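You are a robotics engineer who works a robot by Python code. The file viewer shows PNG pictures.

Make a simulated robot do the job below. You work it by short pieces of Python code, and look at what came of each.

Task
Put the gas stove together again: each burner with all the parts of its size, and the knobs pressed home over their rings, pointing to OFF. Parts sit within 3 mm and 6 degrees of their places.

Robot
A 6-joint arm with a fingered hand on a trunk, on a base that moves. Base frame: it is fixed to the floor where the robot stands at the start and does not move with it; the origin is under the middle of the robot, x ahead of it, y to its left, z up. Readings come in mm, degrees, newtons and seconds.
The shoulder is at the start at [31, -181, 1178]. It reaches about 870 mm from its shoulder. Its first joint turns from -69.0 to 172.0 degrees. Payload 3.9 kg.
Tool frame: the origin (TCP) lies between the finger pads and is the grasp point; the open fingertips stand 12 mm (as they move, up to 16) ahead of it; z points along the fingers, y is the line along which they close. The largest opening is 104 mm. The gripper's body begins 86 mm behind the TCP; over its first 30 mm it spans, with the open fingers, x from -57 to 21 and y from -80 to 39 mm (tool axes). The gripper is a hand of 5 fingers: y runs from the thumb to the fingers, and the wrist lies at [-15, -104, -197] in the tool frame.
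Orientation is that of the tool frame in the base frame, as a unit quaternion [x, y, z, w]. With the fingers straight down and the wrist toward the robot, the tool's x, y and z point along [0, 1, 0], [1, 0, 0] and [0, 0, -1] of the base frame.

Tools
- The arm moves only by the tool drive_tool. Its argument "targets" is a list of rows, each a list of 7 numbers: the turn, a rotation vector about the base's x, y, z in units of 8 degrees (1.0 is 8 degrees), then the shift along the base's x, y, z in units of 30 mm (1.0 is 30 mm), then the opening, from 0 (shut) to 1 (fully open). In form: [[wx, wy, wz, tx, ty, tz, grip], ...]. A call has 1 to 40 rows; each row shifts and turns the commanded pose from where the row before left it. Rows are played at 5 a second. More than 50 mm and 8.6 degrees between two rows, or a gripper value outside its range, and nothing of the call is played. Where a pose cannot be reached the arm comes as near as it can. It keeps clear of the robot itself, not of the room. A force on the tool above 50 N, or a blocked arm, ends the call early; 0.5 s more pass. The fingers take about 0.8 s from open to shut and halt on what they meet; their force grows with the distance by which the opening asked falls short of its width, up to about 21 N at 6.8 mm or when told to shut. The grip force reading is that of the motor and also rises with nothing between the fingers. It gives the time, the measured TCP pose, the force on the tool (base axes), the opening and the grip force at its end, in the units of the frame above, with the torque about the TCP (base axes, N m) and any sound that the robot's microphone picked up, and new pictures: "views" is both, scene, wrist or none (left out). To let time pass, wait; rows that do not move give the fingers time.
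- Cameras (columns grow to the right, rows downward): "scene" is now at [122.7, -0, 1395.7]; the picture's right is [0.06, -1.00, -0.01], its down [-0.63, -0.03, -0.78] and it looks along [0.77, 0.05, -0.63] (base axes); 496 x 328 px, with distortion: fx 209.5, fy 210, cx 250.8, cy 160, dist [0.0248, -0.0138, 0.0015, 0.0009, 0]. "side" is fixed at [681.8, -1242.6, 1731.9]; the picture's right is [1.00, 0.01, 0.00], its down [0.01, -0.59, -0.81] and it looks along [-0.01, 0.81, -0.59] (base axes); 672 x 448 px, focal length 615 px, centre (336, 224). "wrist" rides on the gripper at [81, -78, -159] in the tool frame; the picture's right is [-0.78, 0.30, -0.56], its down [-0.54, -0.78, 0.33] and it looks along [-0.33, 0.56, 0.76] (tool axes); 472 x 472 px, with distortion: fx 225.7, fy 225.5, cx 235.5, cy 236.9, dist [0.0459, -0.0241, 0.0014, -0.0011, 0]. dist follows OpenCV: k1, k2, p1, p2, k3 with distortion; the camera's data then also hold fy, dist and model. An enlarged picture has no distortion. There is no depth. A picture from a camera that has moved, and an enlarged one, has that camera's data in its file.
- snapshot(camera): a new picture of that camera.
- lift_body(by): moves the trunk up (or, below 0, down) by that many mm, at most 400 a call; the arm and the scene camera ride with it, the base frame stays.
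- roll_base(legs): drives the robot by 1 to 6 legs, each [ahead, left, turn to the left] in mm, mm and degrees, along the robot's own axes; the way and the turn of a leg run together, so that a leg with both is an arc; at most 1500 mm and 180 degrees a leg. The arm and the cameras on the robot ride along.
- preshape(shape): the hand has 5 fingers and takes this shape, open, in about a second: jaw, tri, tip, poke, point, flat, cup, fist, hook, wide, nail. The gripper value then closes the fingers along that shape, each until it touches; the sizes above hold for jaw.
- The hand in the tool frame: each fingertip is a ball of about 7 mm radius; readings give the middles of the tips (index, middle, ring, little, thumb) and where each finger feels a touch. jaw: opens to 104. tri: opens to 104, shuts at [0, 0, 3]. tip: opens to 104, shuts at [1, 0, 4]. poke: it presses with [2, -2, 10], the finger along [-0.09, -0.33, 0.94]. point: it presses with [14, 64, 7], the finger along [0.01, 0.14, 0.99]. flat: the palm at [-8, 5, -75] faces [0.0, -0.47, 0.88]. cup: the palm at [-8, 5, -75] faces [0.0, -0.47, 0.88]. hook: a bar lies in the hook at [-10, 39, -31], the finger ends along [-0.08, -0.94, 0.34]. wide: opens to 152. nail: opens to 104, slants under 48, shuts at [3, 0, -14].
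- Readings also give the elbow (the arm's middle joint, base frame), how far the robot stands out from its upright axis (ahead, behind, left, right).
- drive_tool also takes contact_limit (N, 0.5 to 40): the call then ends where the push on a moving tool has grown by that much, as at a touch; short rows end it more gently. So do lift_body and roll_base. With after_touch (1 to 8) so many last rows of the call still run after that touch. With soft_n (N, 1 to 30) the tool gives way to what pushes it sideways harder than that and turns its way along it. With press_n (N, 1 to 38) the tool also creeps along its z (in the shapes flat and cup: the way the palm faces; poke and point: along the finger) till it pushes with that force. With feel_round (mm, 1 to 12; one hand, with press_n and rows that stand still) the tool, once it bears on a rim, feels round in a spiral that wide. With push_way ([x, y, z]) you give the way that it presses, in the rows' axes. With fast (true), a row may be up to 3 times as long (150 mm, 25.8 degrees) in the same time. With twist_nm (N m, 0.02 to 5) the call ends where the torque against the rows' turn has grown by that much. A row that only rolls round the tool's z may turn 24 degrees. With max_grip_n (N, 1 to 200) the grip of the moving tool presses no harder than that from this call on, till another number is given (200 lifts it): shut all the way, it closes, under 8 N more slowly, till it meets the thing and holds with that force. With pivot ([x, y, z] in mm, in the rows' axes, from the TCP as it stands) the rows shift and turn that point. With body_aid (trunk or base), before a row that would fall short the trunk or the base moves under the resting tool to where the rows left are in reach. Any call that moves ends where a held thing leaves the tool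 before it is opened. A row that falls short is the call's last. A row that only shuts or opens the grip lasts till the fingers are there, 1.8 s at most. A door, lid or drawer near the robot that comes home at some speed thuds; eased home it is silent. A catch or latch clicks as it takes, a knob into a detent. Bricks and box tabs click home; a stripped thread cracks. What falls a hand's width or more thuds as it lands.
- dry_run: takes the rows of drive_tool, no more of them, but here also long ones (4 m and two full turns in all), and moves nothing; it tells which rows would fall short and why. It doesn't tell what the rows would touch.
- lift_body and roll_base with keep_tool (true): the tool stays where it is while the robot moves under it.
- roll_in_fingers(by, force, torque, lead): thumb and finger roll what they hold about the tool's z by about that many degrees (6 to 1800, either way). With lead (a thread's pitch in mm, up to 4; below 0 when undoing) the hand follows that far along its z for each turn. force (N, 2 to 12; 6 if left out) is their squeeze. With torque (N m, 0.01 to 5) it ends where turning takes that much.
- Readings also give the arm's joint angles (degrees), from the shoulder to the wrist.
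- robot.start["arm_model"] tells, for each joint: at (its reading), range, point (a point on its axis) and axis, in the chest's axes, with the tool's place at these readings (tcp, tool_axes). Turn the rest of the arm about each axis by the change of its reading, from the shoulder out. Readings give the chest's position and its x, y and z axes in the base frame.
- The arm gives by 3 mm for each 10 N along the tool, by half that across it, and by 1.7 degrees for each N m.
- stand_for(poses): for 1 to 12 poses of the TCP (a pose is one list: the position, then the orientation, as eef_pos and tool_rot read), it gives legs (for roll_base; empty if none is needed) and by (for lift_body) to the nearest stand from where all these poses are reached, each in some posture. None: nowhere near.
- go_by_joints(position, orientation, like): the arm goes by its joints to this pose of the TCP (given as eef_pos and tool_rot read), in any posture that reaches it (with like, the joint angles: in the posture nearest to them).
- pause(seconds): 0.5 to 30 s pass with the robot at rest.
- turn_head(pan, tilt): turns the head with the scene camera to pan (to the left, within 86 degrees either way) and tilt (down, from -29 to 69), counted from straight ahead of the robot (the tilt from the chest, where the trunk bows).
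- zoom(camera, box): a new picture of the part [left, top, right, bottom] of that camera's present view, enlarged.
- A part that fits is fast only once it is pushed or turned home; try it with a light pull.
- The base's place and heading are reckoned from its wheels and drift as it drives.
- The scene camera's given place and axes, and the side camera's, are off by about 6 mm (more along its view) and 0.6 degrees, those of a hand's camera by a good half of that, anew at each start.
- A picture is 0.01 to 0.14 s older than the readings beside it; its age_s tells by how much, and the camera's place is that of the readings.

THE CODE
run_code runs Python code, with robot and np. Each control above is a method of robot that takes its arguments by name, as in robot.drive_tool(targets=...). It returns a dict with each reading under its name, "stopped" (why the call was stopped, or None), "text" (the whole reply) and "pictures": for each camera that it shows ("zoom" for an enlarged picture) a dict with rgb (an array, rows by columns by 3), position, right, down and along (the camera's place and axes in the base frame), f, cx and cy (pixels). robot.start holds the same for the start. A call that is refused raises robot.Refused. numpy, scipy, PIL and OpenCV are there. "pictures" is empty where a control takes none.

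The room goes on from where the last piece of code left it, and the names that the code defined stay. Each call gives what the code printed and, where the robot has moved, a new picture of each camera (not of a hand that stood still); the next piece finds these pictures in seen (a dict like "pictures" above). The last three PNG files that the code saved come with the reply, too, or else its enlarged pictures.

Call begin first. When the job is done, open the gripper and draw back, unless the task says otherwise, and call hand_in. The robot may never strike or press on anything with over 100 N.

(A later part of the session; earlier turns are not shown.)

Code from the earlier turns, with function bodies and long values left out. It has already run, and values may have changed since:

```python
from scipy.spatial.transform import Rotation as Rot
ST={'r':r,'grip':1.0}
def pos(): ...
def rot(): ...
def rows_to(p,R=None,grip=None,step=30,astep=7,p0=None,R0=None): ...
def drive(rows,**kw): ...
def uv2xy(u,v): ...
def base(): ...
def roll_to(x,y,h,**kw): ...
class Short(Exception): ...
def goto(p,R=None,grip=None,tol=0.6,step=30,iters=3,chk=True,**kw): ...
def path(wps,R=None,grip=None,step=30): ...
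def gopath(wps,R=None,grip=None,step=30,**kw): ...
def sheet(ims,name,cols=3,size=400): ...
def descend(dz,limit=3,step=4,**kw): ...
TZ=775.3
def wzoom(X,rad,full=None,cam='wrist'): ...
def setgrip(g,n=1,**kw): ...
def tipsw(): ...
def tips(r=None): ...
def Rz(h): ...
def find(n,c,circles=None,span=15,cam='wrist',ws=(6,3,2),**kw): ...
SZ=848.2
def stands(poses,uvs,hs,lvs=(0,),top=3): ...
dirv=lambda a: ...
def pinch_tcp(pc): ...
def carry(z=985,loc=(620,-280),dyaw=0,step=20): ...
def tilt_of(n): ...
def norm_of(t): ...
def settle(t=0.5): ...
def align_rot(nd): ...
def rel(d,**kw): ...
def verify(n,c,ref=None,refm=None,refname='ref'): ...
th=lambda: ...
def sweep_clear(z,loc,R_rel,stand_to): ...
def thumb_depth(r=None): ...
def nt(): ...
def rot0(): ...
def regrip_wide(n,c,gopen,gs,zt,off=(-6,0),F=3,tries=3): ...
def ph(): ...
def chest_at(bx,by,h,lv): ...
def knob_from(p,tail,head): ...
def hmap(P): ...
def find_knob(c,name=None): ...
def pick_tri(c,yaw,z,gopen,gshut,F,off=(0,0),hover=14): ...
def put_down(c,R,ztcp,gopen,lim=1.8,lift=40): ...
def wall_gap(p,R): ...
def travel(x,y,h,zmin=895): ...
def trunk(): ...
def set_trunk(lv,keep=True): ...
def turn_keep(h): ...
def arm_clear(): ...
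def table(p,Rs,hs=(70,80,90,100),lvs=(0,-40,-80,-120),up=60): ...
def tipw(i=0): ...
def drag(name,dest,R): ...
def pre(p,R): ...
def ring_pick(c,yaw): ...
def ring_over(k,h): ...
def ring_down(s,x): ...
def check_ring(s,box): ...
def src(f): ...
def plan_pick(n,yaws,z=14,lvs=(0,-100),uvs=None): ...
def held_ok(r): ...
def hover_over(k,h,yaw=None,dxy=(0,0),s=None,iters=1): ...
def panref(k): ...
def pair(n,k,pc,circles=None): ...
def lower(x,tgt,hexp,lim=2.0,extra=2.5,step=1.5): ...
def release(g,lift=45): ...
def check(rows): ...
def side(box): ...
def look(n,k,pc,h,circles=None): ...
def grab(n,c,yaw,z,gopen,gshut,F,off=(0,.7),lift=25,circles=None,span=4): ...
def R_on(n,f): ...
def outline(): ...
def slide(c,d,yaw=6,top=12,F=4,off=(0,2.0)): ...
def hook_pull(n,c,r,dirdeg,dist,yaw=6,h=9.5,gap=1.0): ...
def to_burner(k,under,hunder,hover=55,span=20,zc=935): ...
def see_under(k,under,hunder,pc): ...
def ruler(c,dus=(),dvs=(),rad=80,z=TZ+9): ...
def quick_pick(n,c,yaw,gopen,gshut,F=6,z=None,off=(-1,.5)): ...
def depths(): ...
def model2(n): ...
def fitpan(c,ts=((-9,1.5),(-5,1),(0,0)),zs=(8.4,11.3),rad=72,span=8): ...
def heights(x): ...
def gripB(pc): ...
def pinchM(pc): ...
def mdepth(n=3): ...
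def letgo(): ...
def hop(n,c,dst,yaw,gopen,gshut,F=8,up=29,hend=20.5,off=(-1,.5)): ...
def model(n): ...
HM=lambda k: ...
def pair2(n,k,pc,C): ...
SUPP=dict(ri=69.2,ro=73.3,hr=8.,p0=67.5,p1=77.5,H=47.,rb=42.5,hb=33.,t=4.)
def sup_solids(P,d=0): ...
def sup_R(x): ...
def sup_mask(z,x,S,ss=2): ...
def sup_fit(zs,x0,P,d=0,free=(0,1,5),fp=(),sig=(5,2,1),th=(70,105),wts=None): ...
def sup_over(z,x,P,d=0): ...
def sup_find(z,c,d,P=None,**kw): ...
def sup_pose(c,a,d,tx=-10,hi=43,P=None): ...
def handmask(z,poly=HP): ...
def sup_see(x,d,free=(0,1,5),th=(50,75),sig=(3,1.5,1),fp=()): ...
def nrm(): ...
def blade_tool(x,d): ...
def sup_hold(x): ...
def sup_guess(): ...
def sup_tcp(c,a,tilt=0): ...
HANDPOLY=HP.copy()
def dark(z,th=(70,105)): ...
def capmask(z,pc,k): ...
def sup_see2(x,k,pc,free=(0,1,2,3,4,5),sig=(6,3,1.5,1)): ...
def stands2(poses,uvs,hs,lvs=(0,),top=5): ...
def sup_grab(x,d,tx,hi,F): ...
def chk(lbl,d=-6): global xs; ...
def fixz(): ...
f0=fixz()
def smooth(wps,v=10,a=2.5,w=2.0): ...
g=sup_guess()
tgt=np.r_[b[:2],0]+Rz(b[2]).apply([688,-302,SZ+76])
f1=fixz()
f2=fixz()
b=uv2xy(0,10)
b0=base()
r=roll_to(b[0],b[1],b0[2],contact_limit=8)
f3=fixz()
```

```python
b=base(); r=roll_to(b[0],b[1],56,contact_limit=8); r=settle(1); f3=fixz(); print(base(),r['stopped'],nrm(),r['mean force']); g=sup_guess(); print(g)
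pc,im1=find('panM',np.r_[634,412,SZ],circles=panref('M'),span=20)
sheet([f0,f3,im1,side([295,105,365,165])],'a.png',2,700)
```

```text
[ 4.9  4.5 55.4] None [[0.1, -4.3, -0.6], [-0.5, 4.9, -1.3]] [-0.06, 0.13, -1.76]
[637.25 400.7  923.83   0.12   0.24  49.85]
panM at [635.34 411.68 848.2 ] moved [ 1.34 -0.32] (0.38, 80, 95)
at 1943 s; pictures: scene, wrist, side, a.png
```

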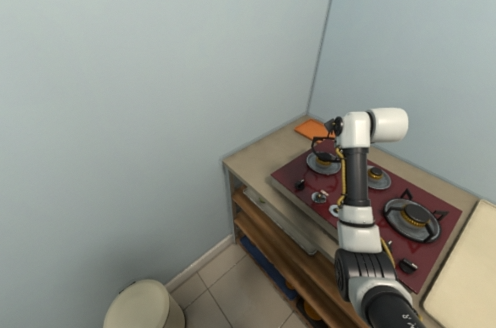

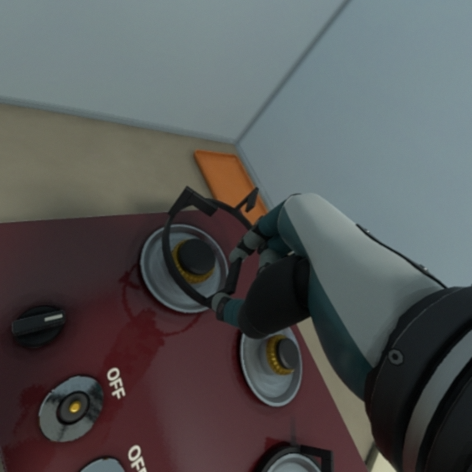

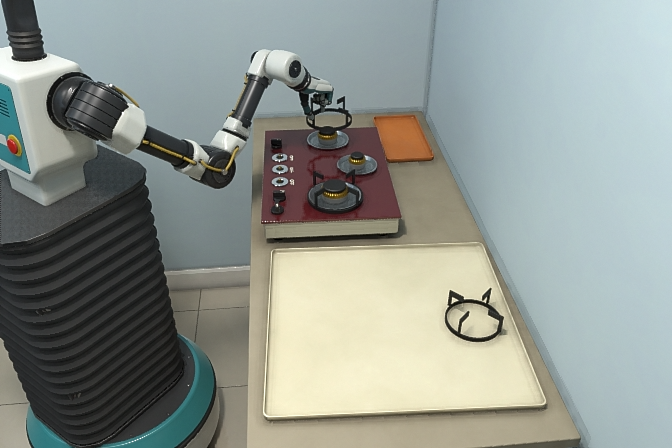

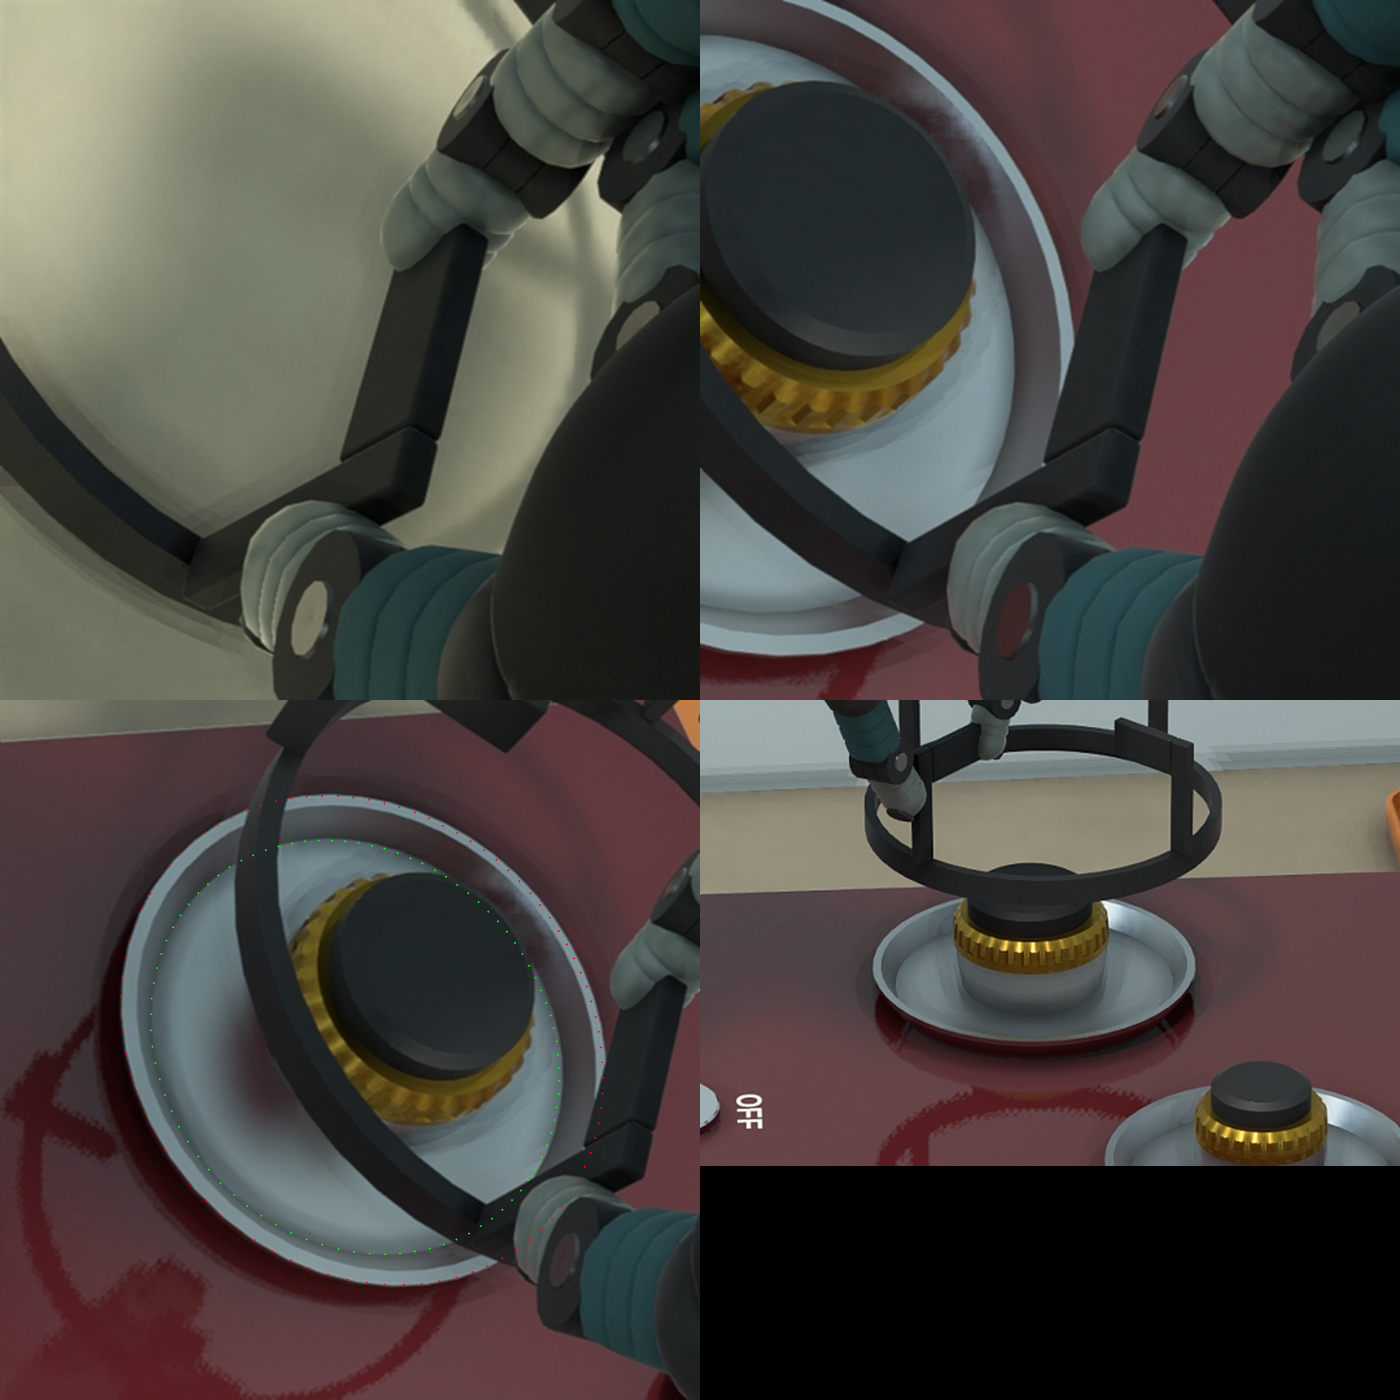

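```python
smooth([sup_tcp([pc[0],pc[1],SZ+52],49.8)],v=6); settle()
pc,im1=find('panM',pc,circles=panref('M'),span=4)
smooth([sup_tcp([pc[0],pc[1],SZ+17],49.8)],v=6); r=settle(1); print(nrm(),r['mean force'],sup_guess()-np.r_[pc,0,0,0])
xs,im,m=sup_see2(sup_guess(),'M',pc,sig=(3,1.5,1))
sheet([im1,im,m,side([300,117,356,157])],'a.png',2,800)
```

```text
panM at [635.69 411.27 848.2 ] moved [ 0.35 -0.41] (0.44, 67, 83) 
[[0.3, -4.1, -0.7], [-0.9, 4.7, -0.9]] [-0.11, 0.05, -1.95] [-0.54 -0.01 17.25  0.   -0.09 49.93]
sup [ 0.12 -0.63 18.21 -1.1  -0.61 50.31] (from the pan) 1277 [[-0.3, 17.4, -5.1], [-0.5, -16.1, -10.4]]
at 1948 s; pictures: scene, wrist, side, a.png
```

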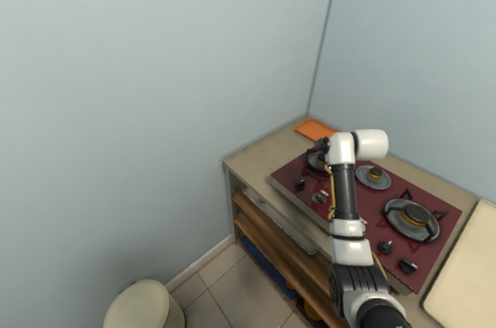

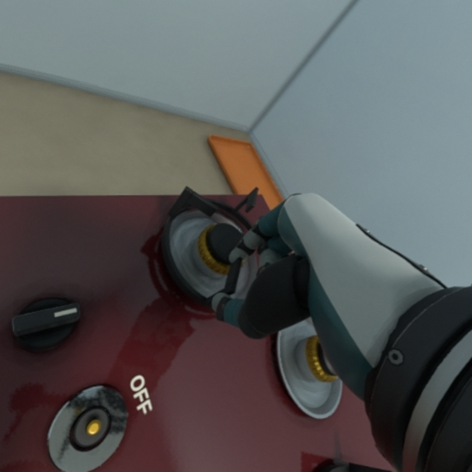

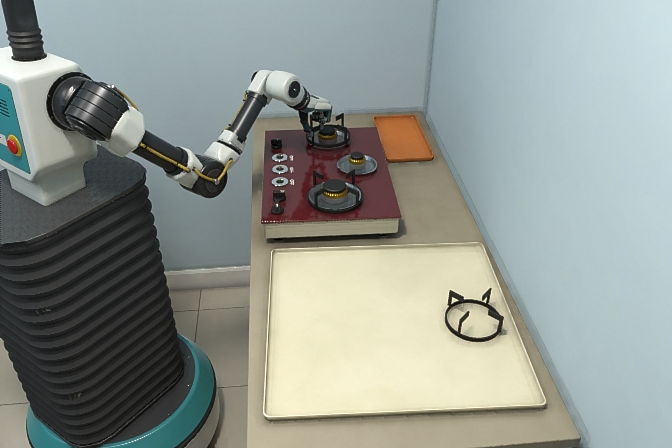

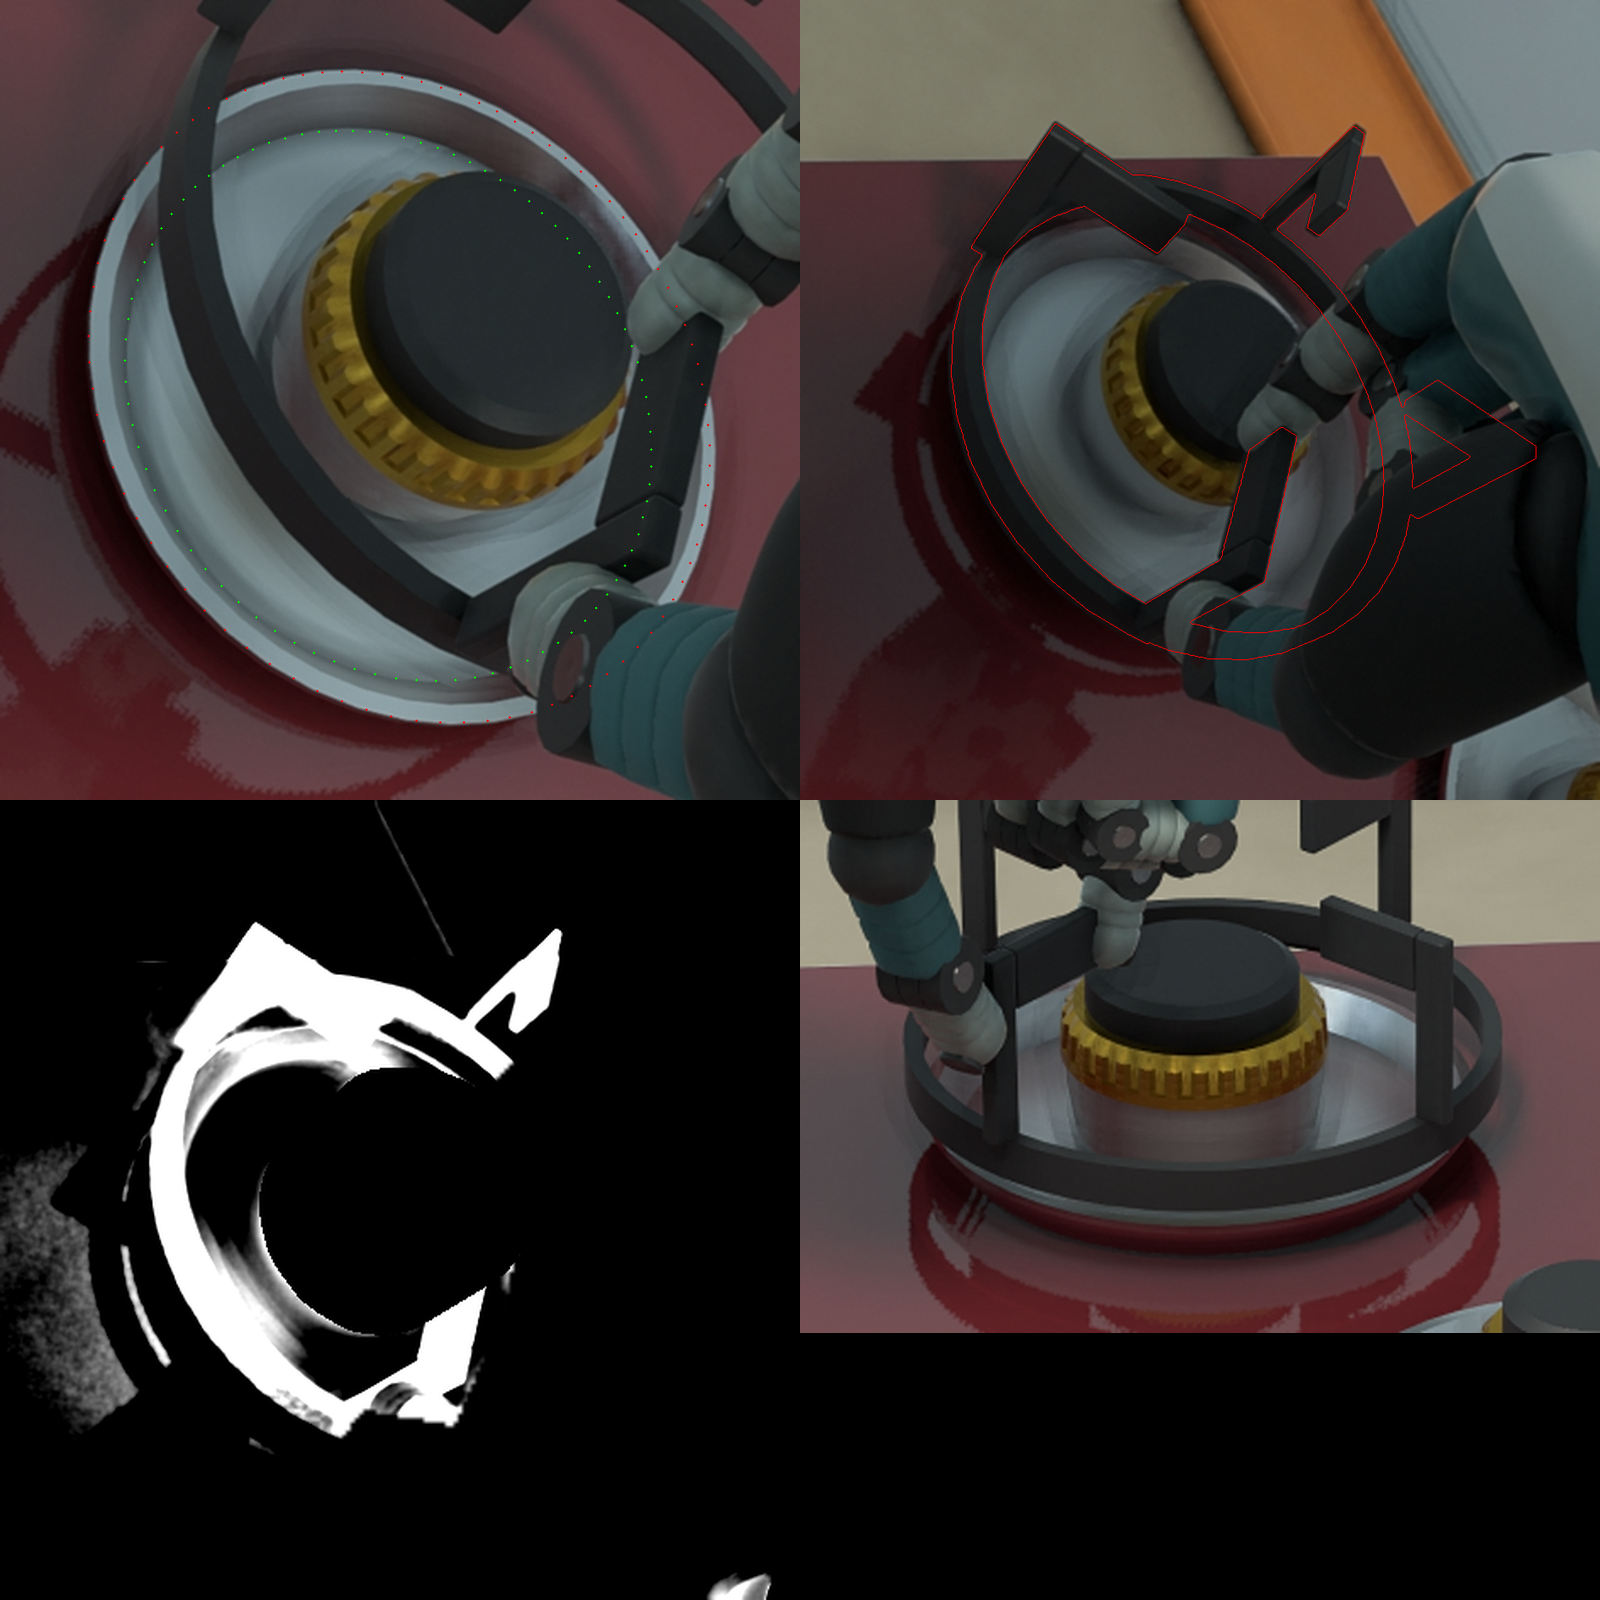

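```python
sup_hold(xs); rel([-.8,.3,-5],step=2.5)
for i in range(3):
    r=descend(2.5,1.5,1.25); r2=settle(.5); print(r['stopped'],sup_guess()-np.r_[pc,0,0,0],r2['mean force'],nrm(),r2['finger_gap'])
    if r2['mean force'][2]>-1.4: break
xs,im,m=sup_see2(sup_guess(),'M',pc,sig=(3,1.5,1))
sheet([im,side([300,117,356,157])],'a.png',2,900)
```

```text
None [-1.18  0.17 11.21 -1.1  -0.61 50.31] [0.32, -0.2, -1.98] [[0.4, -3.5, -0.4], [-0.1, 4.7, -1.7]] 28.9
None [-0.68  0.87  8.61 -1.1  -0.61 50.31] [-0.1, -0.58, -1.7] [[0.4, -4.0, -0.2], [-0.8, 4.8, -1.0]] 28.9
None [-0.58  0.27  4.81 -1.1  -0.61 50.31] [-0.07, 0.18, -1.7] [[0.3, -3.6, -0.2], [-0.3, 5.4, -0.9]] 28.9
sup [ 0.28 -0.    5.61 -1.01 -1.26 49.97] (from the pan) 868 [[-0.5, 17.3, -5.6], [-0.5, -16.2, -10.5]]
at 1953 s; pictures: scene, wrist, side, a.png
```

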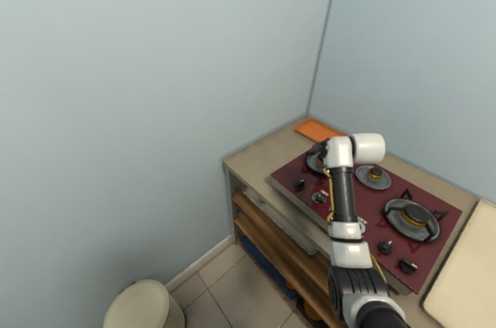

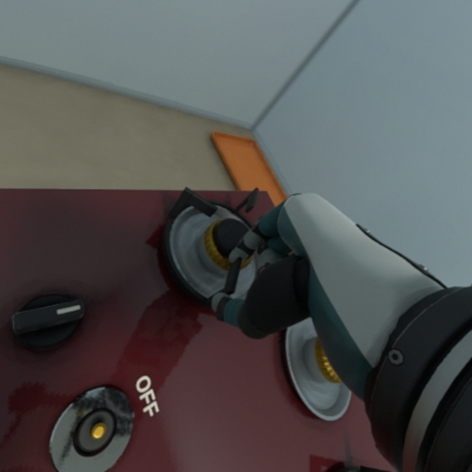

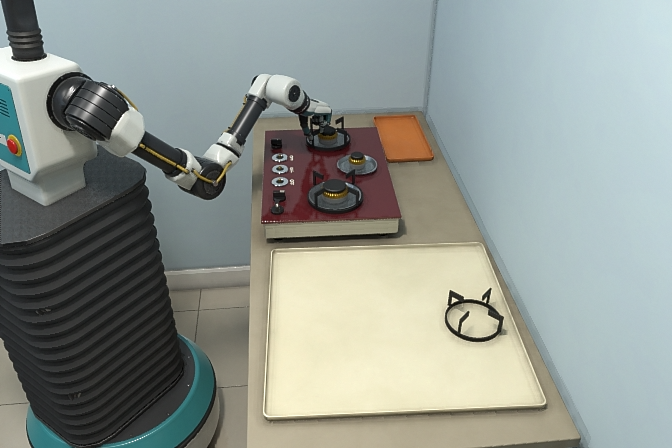

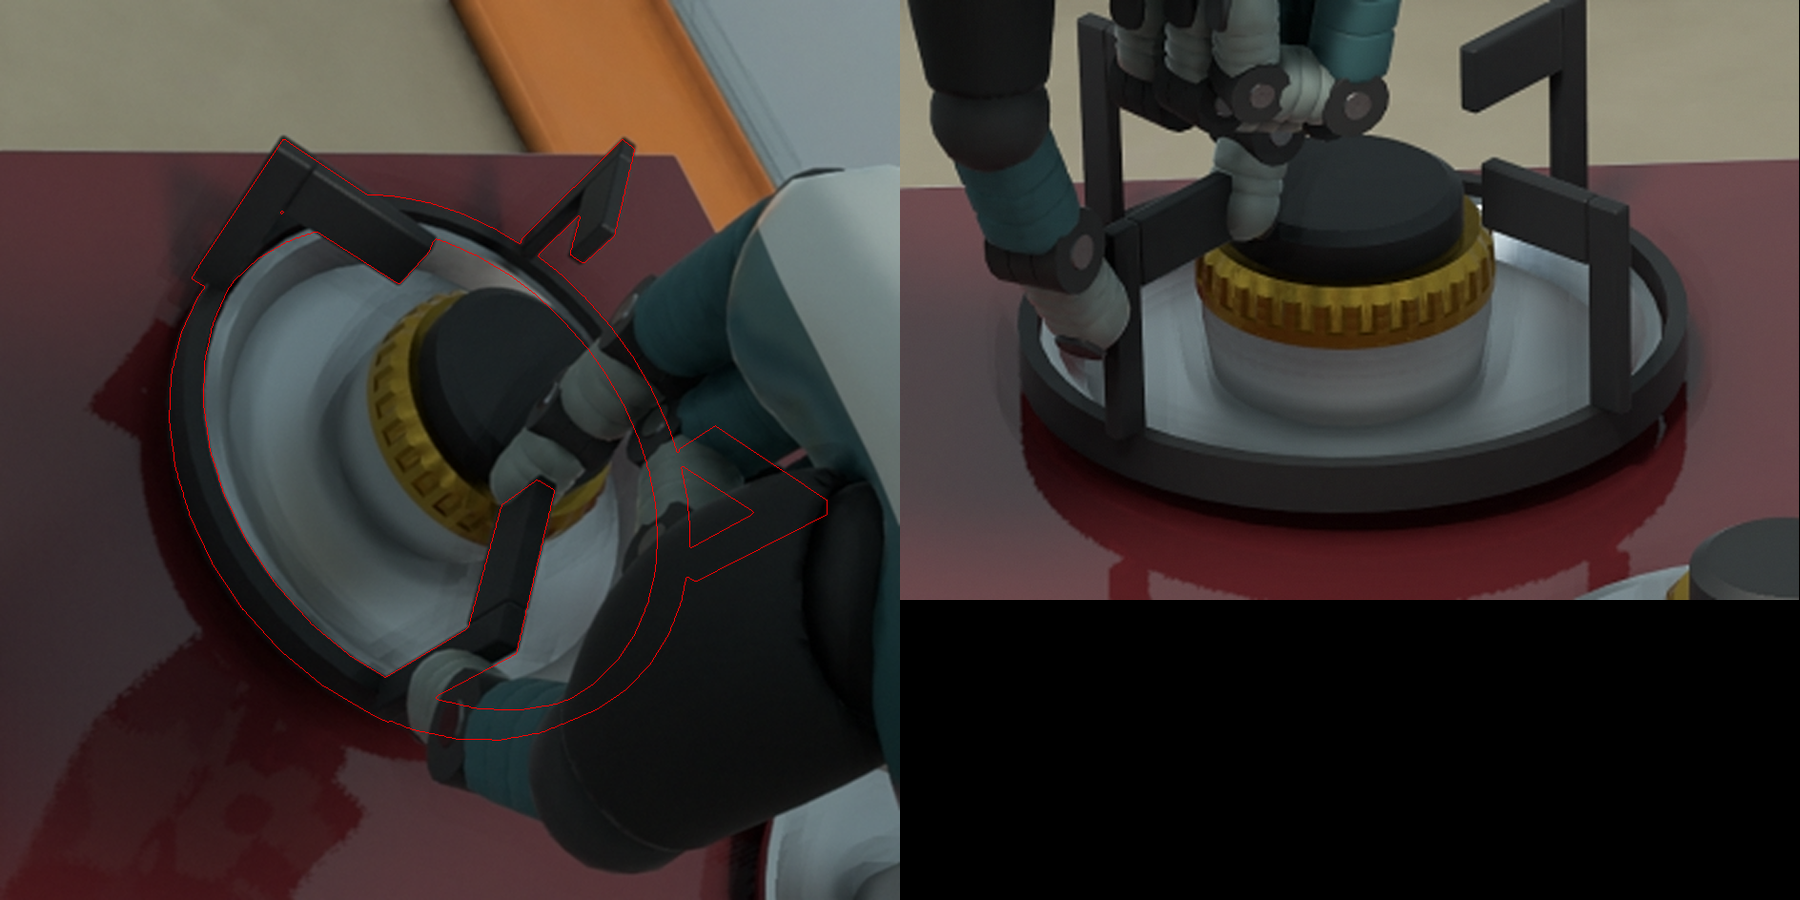

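```python
r=descend(2,1.2,1); r2=settle(.5); print(r['stopped'],sup_guess()-np.r_[pc,0,0,0],r2['mean force'],nrm(),'index h',tipsw()[0][2]-SZ)
e=np.array([np.cos(np.radians(50)),np.sin(np.radians(50)),0])
for F in (8,4,2):
    setgrip(0,2,max_grip_n=F); r2=settle(.5); print(F,r2['mean force'],nrm(),r2['finger_gap'],r2['grasp_force'])
sheet([fixz(),side([300,117,356,157])],'a.png',2,900)
```

```text
None [-0.68  1.17  2.61 -1.1  -0.61 50.31] [-0.02, -0.06, -2.15] [[0.9, -4.0, -0.7], [-1.2, 6.0, -0.5]] index h 46.059982347784626
8 [-0.04, 0.01, -2.05] [[0.4, -4.4, -1.3], [0.4, 5.1, 0.5]] 30.9 8.1
4 [-0.01, -0.67, -1.46] [[0.1, -4.8, -1.4], [-0.8, 7.8, 0.8]] 28.7 3.8
2 [0.51, -0.2, -1.42] [[-0.2, -5.2, -1.0], [0.2, 6.2, 0.5]] 33.1 2.1
at 1959 s; pictures: scene, wrist, side, a.png
```

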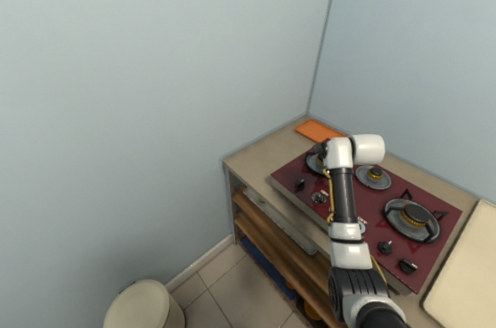

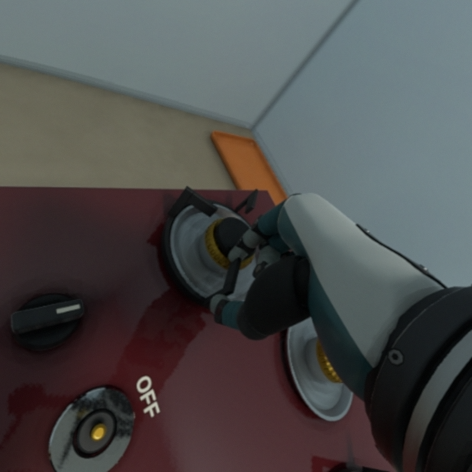

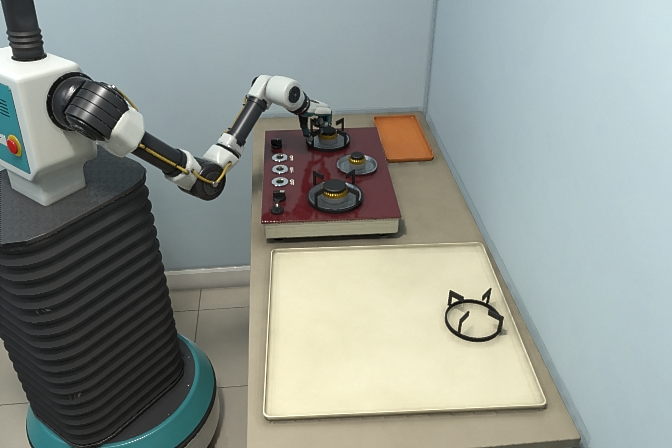

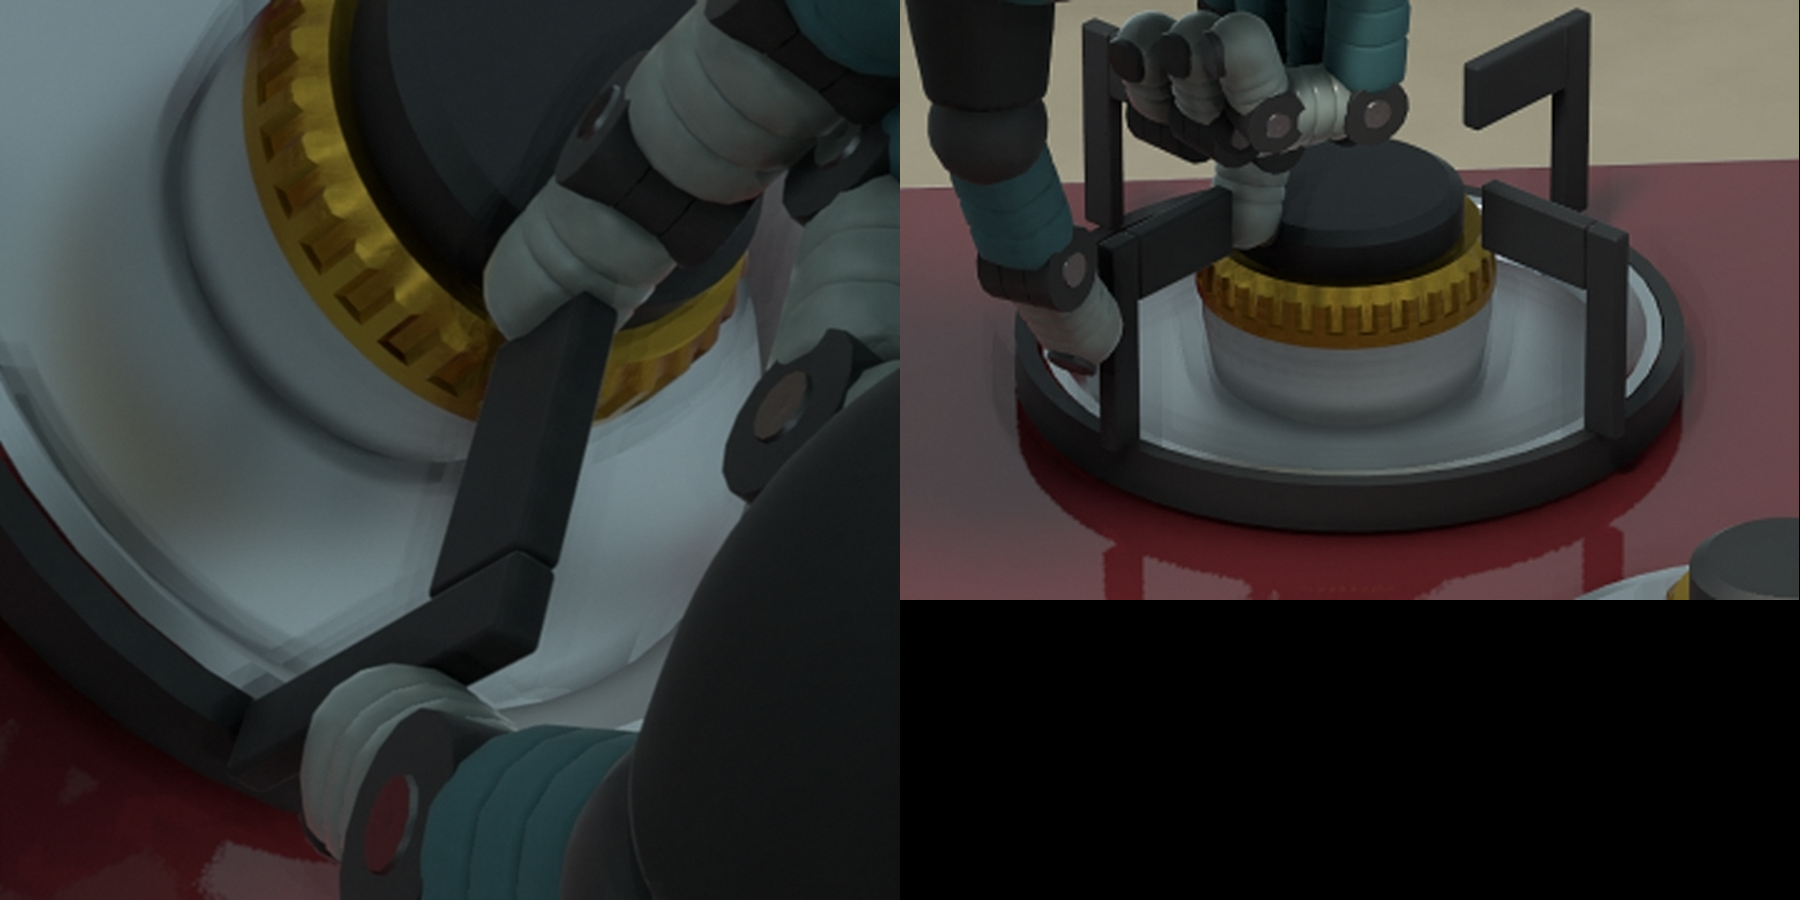

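```python
drive([[0,0,0,0,0,0,.33],[0,0,0,0,0,0,.35],[0,0,0,0,0,0,.35]]); r2=settle(.5); tips(); print(r2['mean force'])
t=ST['r'].get('touch')
drive([[0,0,0,0,0,2/30,g_] for g_ in (.35,.36,.38,.40)]+[[0,0,0,0,0,5/30,.45]]*3); tips(); rel([0,0,35],step=8)
rel([8,-25,10]); settle()
pc,im1=find('panM',pc,circles=panref('M'),span=4)
xs,im,m=sup_see2(np.r_[pc,0,0,49],'M',pc,free=(0,1,5),sig=(3,1.5,1))
sheet([im1,im,side([300,117,356,157])],'a.png',3,660)
```

```text
gap 33.7 F 0.0 tips [[-0.4, 25.1, 4.2], [-7.2, -2.8, -51.1], [-24.5, -6.5, -60.0], [-37.1, -7.6, -65.3], [0.2, -24.3, 2.2]] 
   touch None z 895.2 f [-0.4, 0.1, 0.3]
[0.28, -0.29, 0.18]
gap 44.8 F 0.1 tips [[0.2, 29.7, 4.1], [-8.0, -4.1, -47.6], [-25.0, -7.4, -55.1], [-35.9, -8.1, -62.6], [0.2, -30.9, 3.2]] 
   touch None z 919.8 f [0.4, 0.2, -0.7]
panM at [635.77 411.98 848.2 ] moved [0.08 0.7 ] (0.38, 57, 72) 
sup [ 0.56  1.61  0.    0.    0.   49.41] (from the pan) 1293 [[21.1, 23.8, 70.2], [21.4, -9.7, 65.1]]
at 1965 s; pictures: scene, wrist, side, a.png
```

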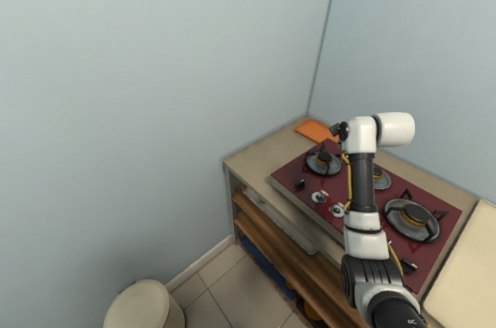

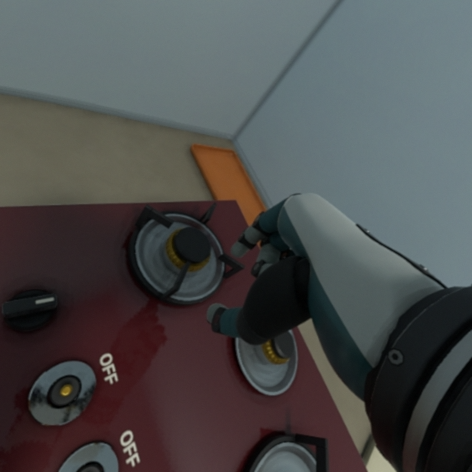

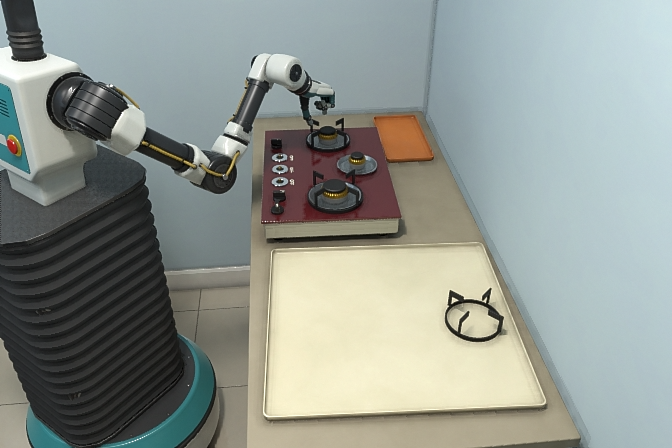

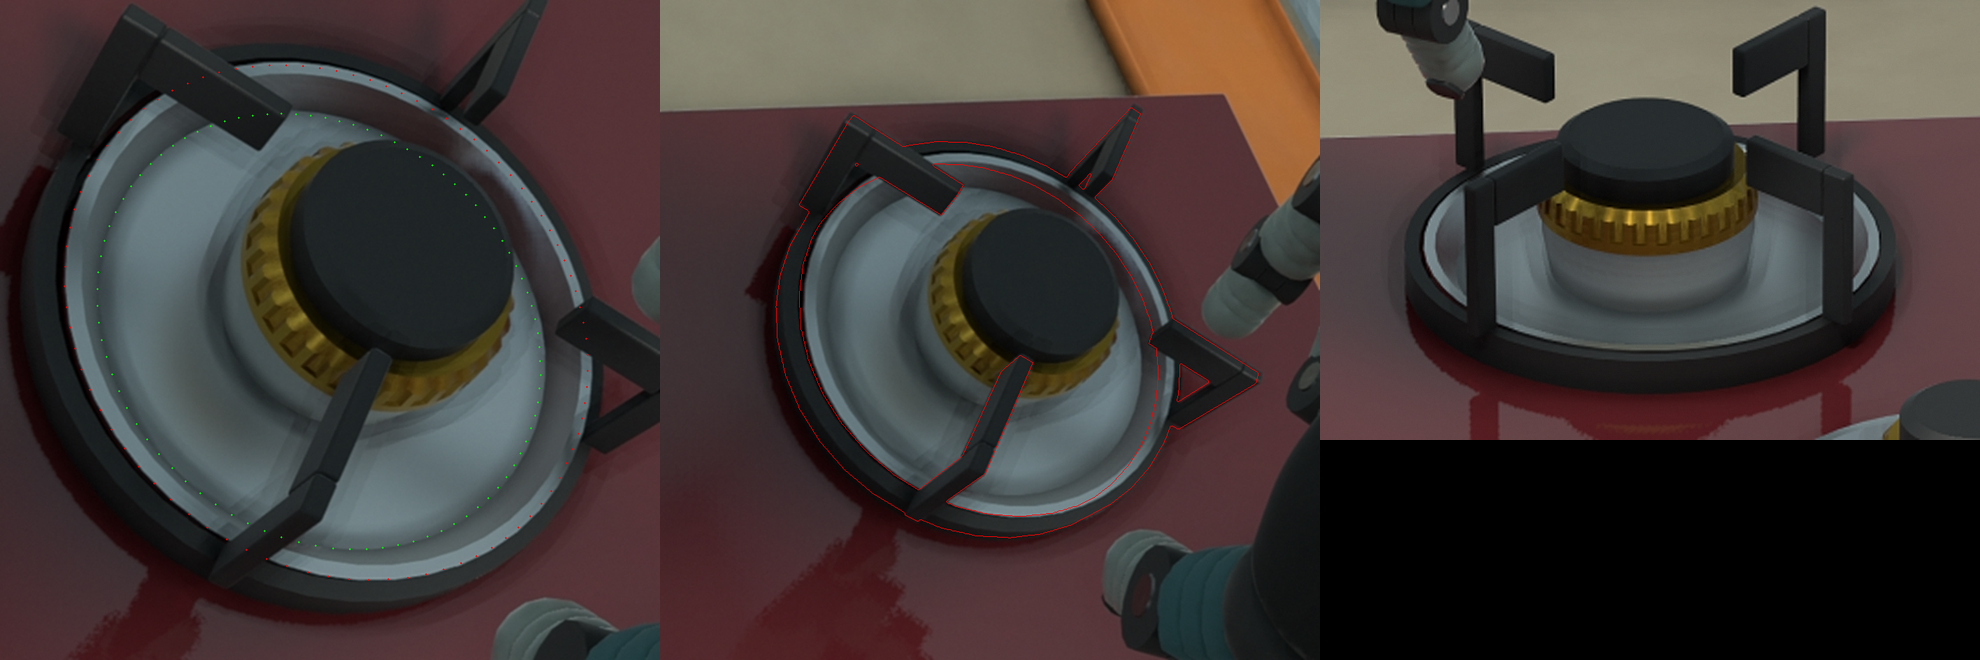

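```python
c=np.r_[965,-260,TZ]
p,R=sup_pose(c,34,-12,tx=-7)
o=stands([(p,R),(p+[0,0,130],R)],[(u,v) for u in (60,100,135) for v in (-380,-320,-250,-180)],[20,26,32,38,44],top=6)
```

```text
(35.0, 135, -250, 32, 0, [([37.0, 30.0, 72.0, 35.0, -63.0, -12.0], 77), ([45.0, 34.0, 82.0, 36.0, -80.0, -6.0], 115)])
   (34.7, 100, -380, 44, 0, [([38.0, 30.0, 68.0, 27.0, -60.0, -1.0], 81), ([46.0, 34.0, 78.0, 28.0, -78.0, 2.0], 119)])
   (34.4, 135, -320, 38, 0, [([33.0, 30.0, 77.0, 30.0, -63.0, -3.0], 65), ([42.0, 34.0, 87.0, 32.0, -81.0, 2.0], 105)])
   (34.3, 135, -380, 44, 0, [([30.0, 31.0, 80.0, 26.0, -63.0, 5.0], 60), ([39.0, 36.0, 90.0, 29.0, -81.0, 8.0], 101)])
   (33.7, 135, -380, 32, 0, [([44.0, 13.0, 67.0, 16.0, -63.0, -8.0], 73), ([53.0, 14.0, 77.0, 16.0, -81.0, -5.0], 111)])
   (33.3, 135, -320, 32, 0, [([40.0, 21.0, 71.0, 24.0, -64.0, -9.0], 70), ([49.0, 23.0, 80.0, 25.0, -82.0, -5.0], 108)])
at 1965 s; pictures: none, as the robot has not moved
```

```python
carry(z=1000,dyaw=2)
b=base(); bb=uv2xy(60,-200); travel(bb[0],bb[1],33)
bb=uv2xy(130,-250); travel(bb[0],bb[1],33)
setgrip(.47,2); print(pre(p,R),pre(p+[0,0,60],R))
gopath([(p+[0,0,150],R),(p+[0,0,55],R)],iters=1); settle()
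z=wzoom(c+[0,0,20],105); w=handmask(z,HANDPOLY)
x,Q,e=sup_find(z,c,-12,th=(50,75),wts=[w],sig=(8,4,2,1)); print(x,e)
sheet([sup_over(z,x,SUPP,-12),side([435,275,515,350])],'a.png',2,800)
```

```text
base [  74.3 -191.9   33.1]
base [ 159.7 -231.7   33.2]
(0.0, 52, 77, array([ 522., -424.,  952.]), 82) (0.0, 45, 93, array([ 534., -431.,  968.]), 82)
[ 964.65 -259.44  775.3     0.      0.    -39.3 ] 270.6044921875
at 1977 s; pictures: scene, wrist, side, a.png
```

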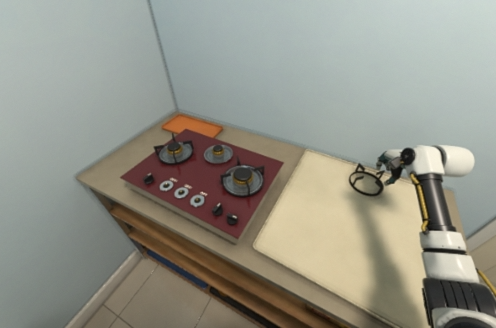

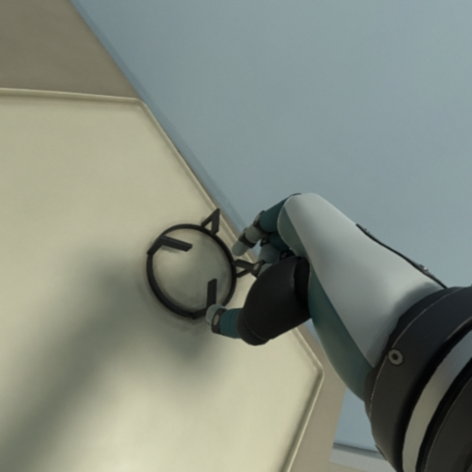

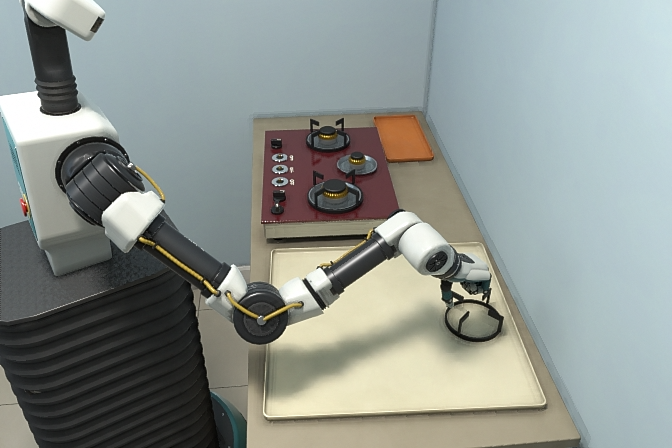

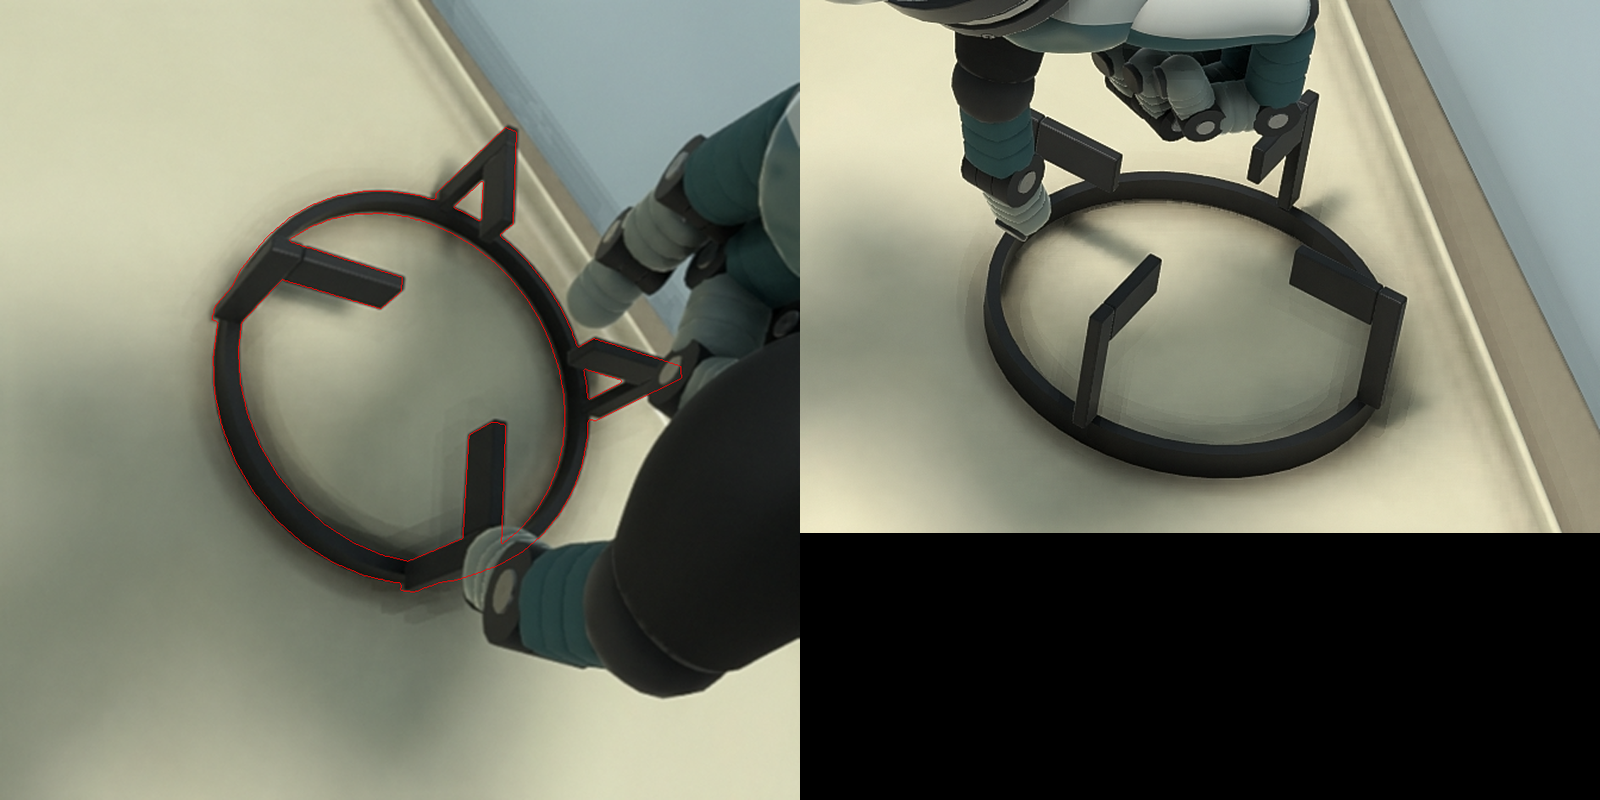

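```python
x[5]+=90; p,R=sup_pose(x[:3],x[5],-12,tx=-7,hi=44); print(pre(p,R),pre(p+[0,0,60],R))
goto(p+[0,0,50],R,iters=0)
xs,im=sup_grab(x,-12,-7,44,18); f0=fixz()
sheet([im,f0,side([440,285,505,345])],'a.png',3,660)
```

```text
(0.0, 48, 111, array([ 550., -423.,  986.]), 72) (0.0, 41, 124, array([ 557., -432.,  999.]), 72)
sup [ 965.35 -257.72  775.3     0.      0.     50.57] {} 324
sup [ 964.34 -259.35  775.3     0.      0.     50.5 ] {} 275
[[0.4, 16.2, -4.1], [0.4, -17.4, -8.2]]
sup [ 965.21 -259.87  775.3     0.      0.     50.61] {} 320
[[-0.6, 17.6, -3.0], [-0.5, -16.0, -7.3]]
gap 28.1 F 4.2 tips [[0.0, 21.2, 5.1], [-7.9, -2.8, -55.2], [-24.6, -6.3, -62.0], [-36.9, -7.7, -68.2], [-0.9, -25.5, 2.6]] 
   touch [[0.4, 16.8, 3.5], None, None, None, [-0.2, -19.7, 4.1]] z 821.4 f [0.7, 0.6, 0.4]
[[0.4, -4.4, -1.6], [0.7, 5.8, 1.5]] [0.23, 0.34, -0.04]
gap 27.3 F 17.8 tips [[2.4, 20.0, 3.6], [-8.4, -3.0, -58.7], [-24.3, -4.2, -65.5], [-37.0, -6.4, -69.4], [0.4, -23.1, 3.1]] 
   touch [[2.2, 16.8, 4.4], None, None, None, [0.5, -18.2, 3.7]] z 821.3 f [0.3, -0.7, -0.2]
[[-0.2, -3.2, 0.8], [0.1, 4.9, 0.6]] [0.35, -0.24, 0.02]
[[-0.4, -5.1, -0.3], [-0.9, 5.3, 1.7]] [0.15, 0.1, -2.05] 26.7
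sup [ 959.68 -257.72  789.29    1.11    2.27   49.56] {} 338
[[1.8, 16.8, -4.1], [2.5, -16.8, -8.7]]
at 1994 s; pictures: scene, wrist, side, a.png
```

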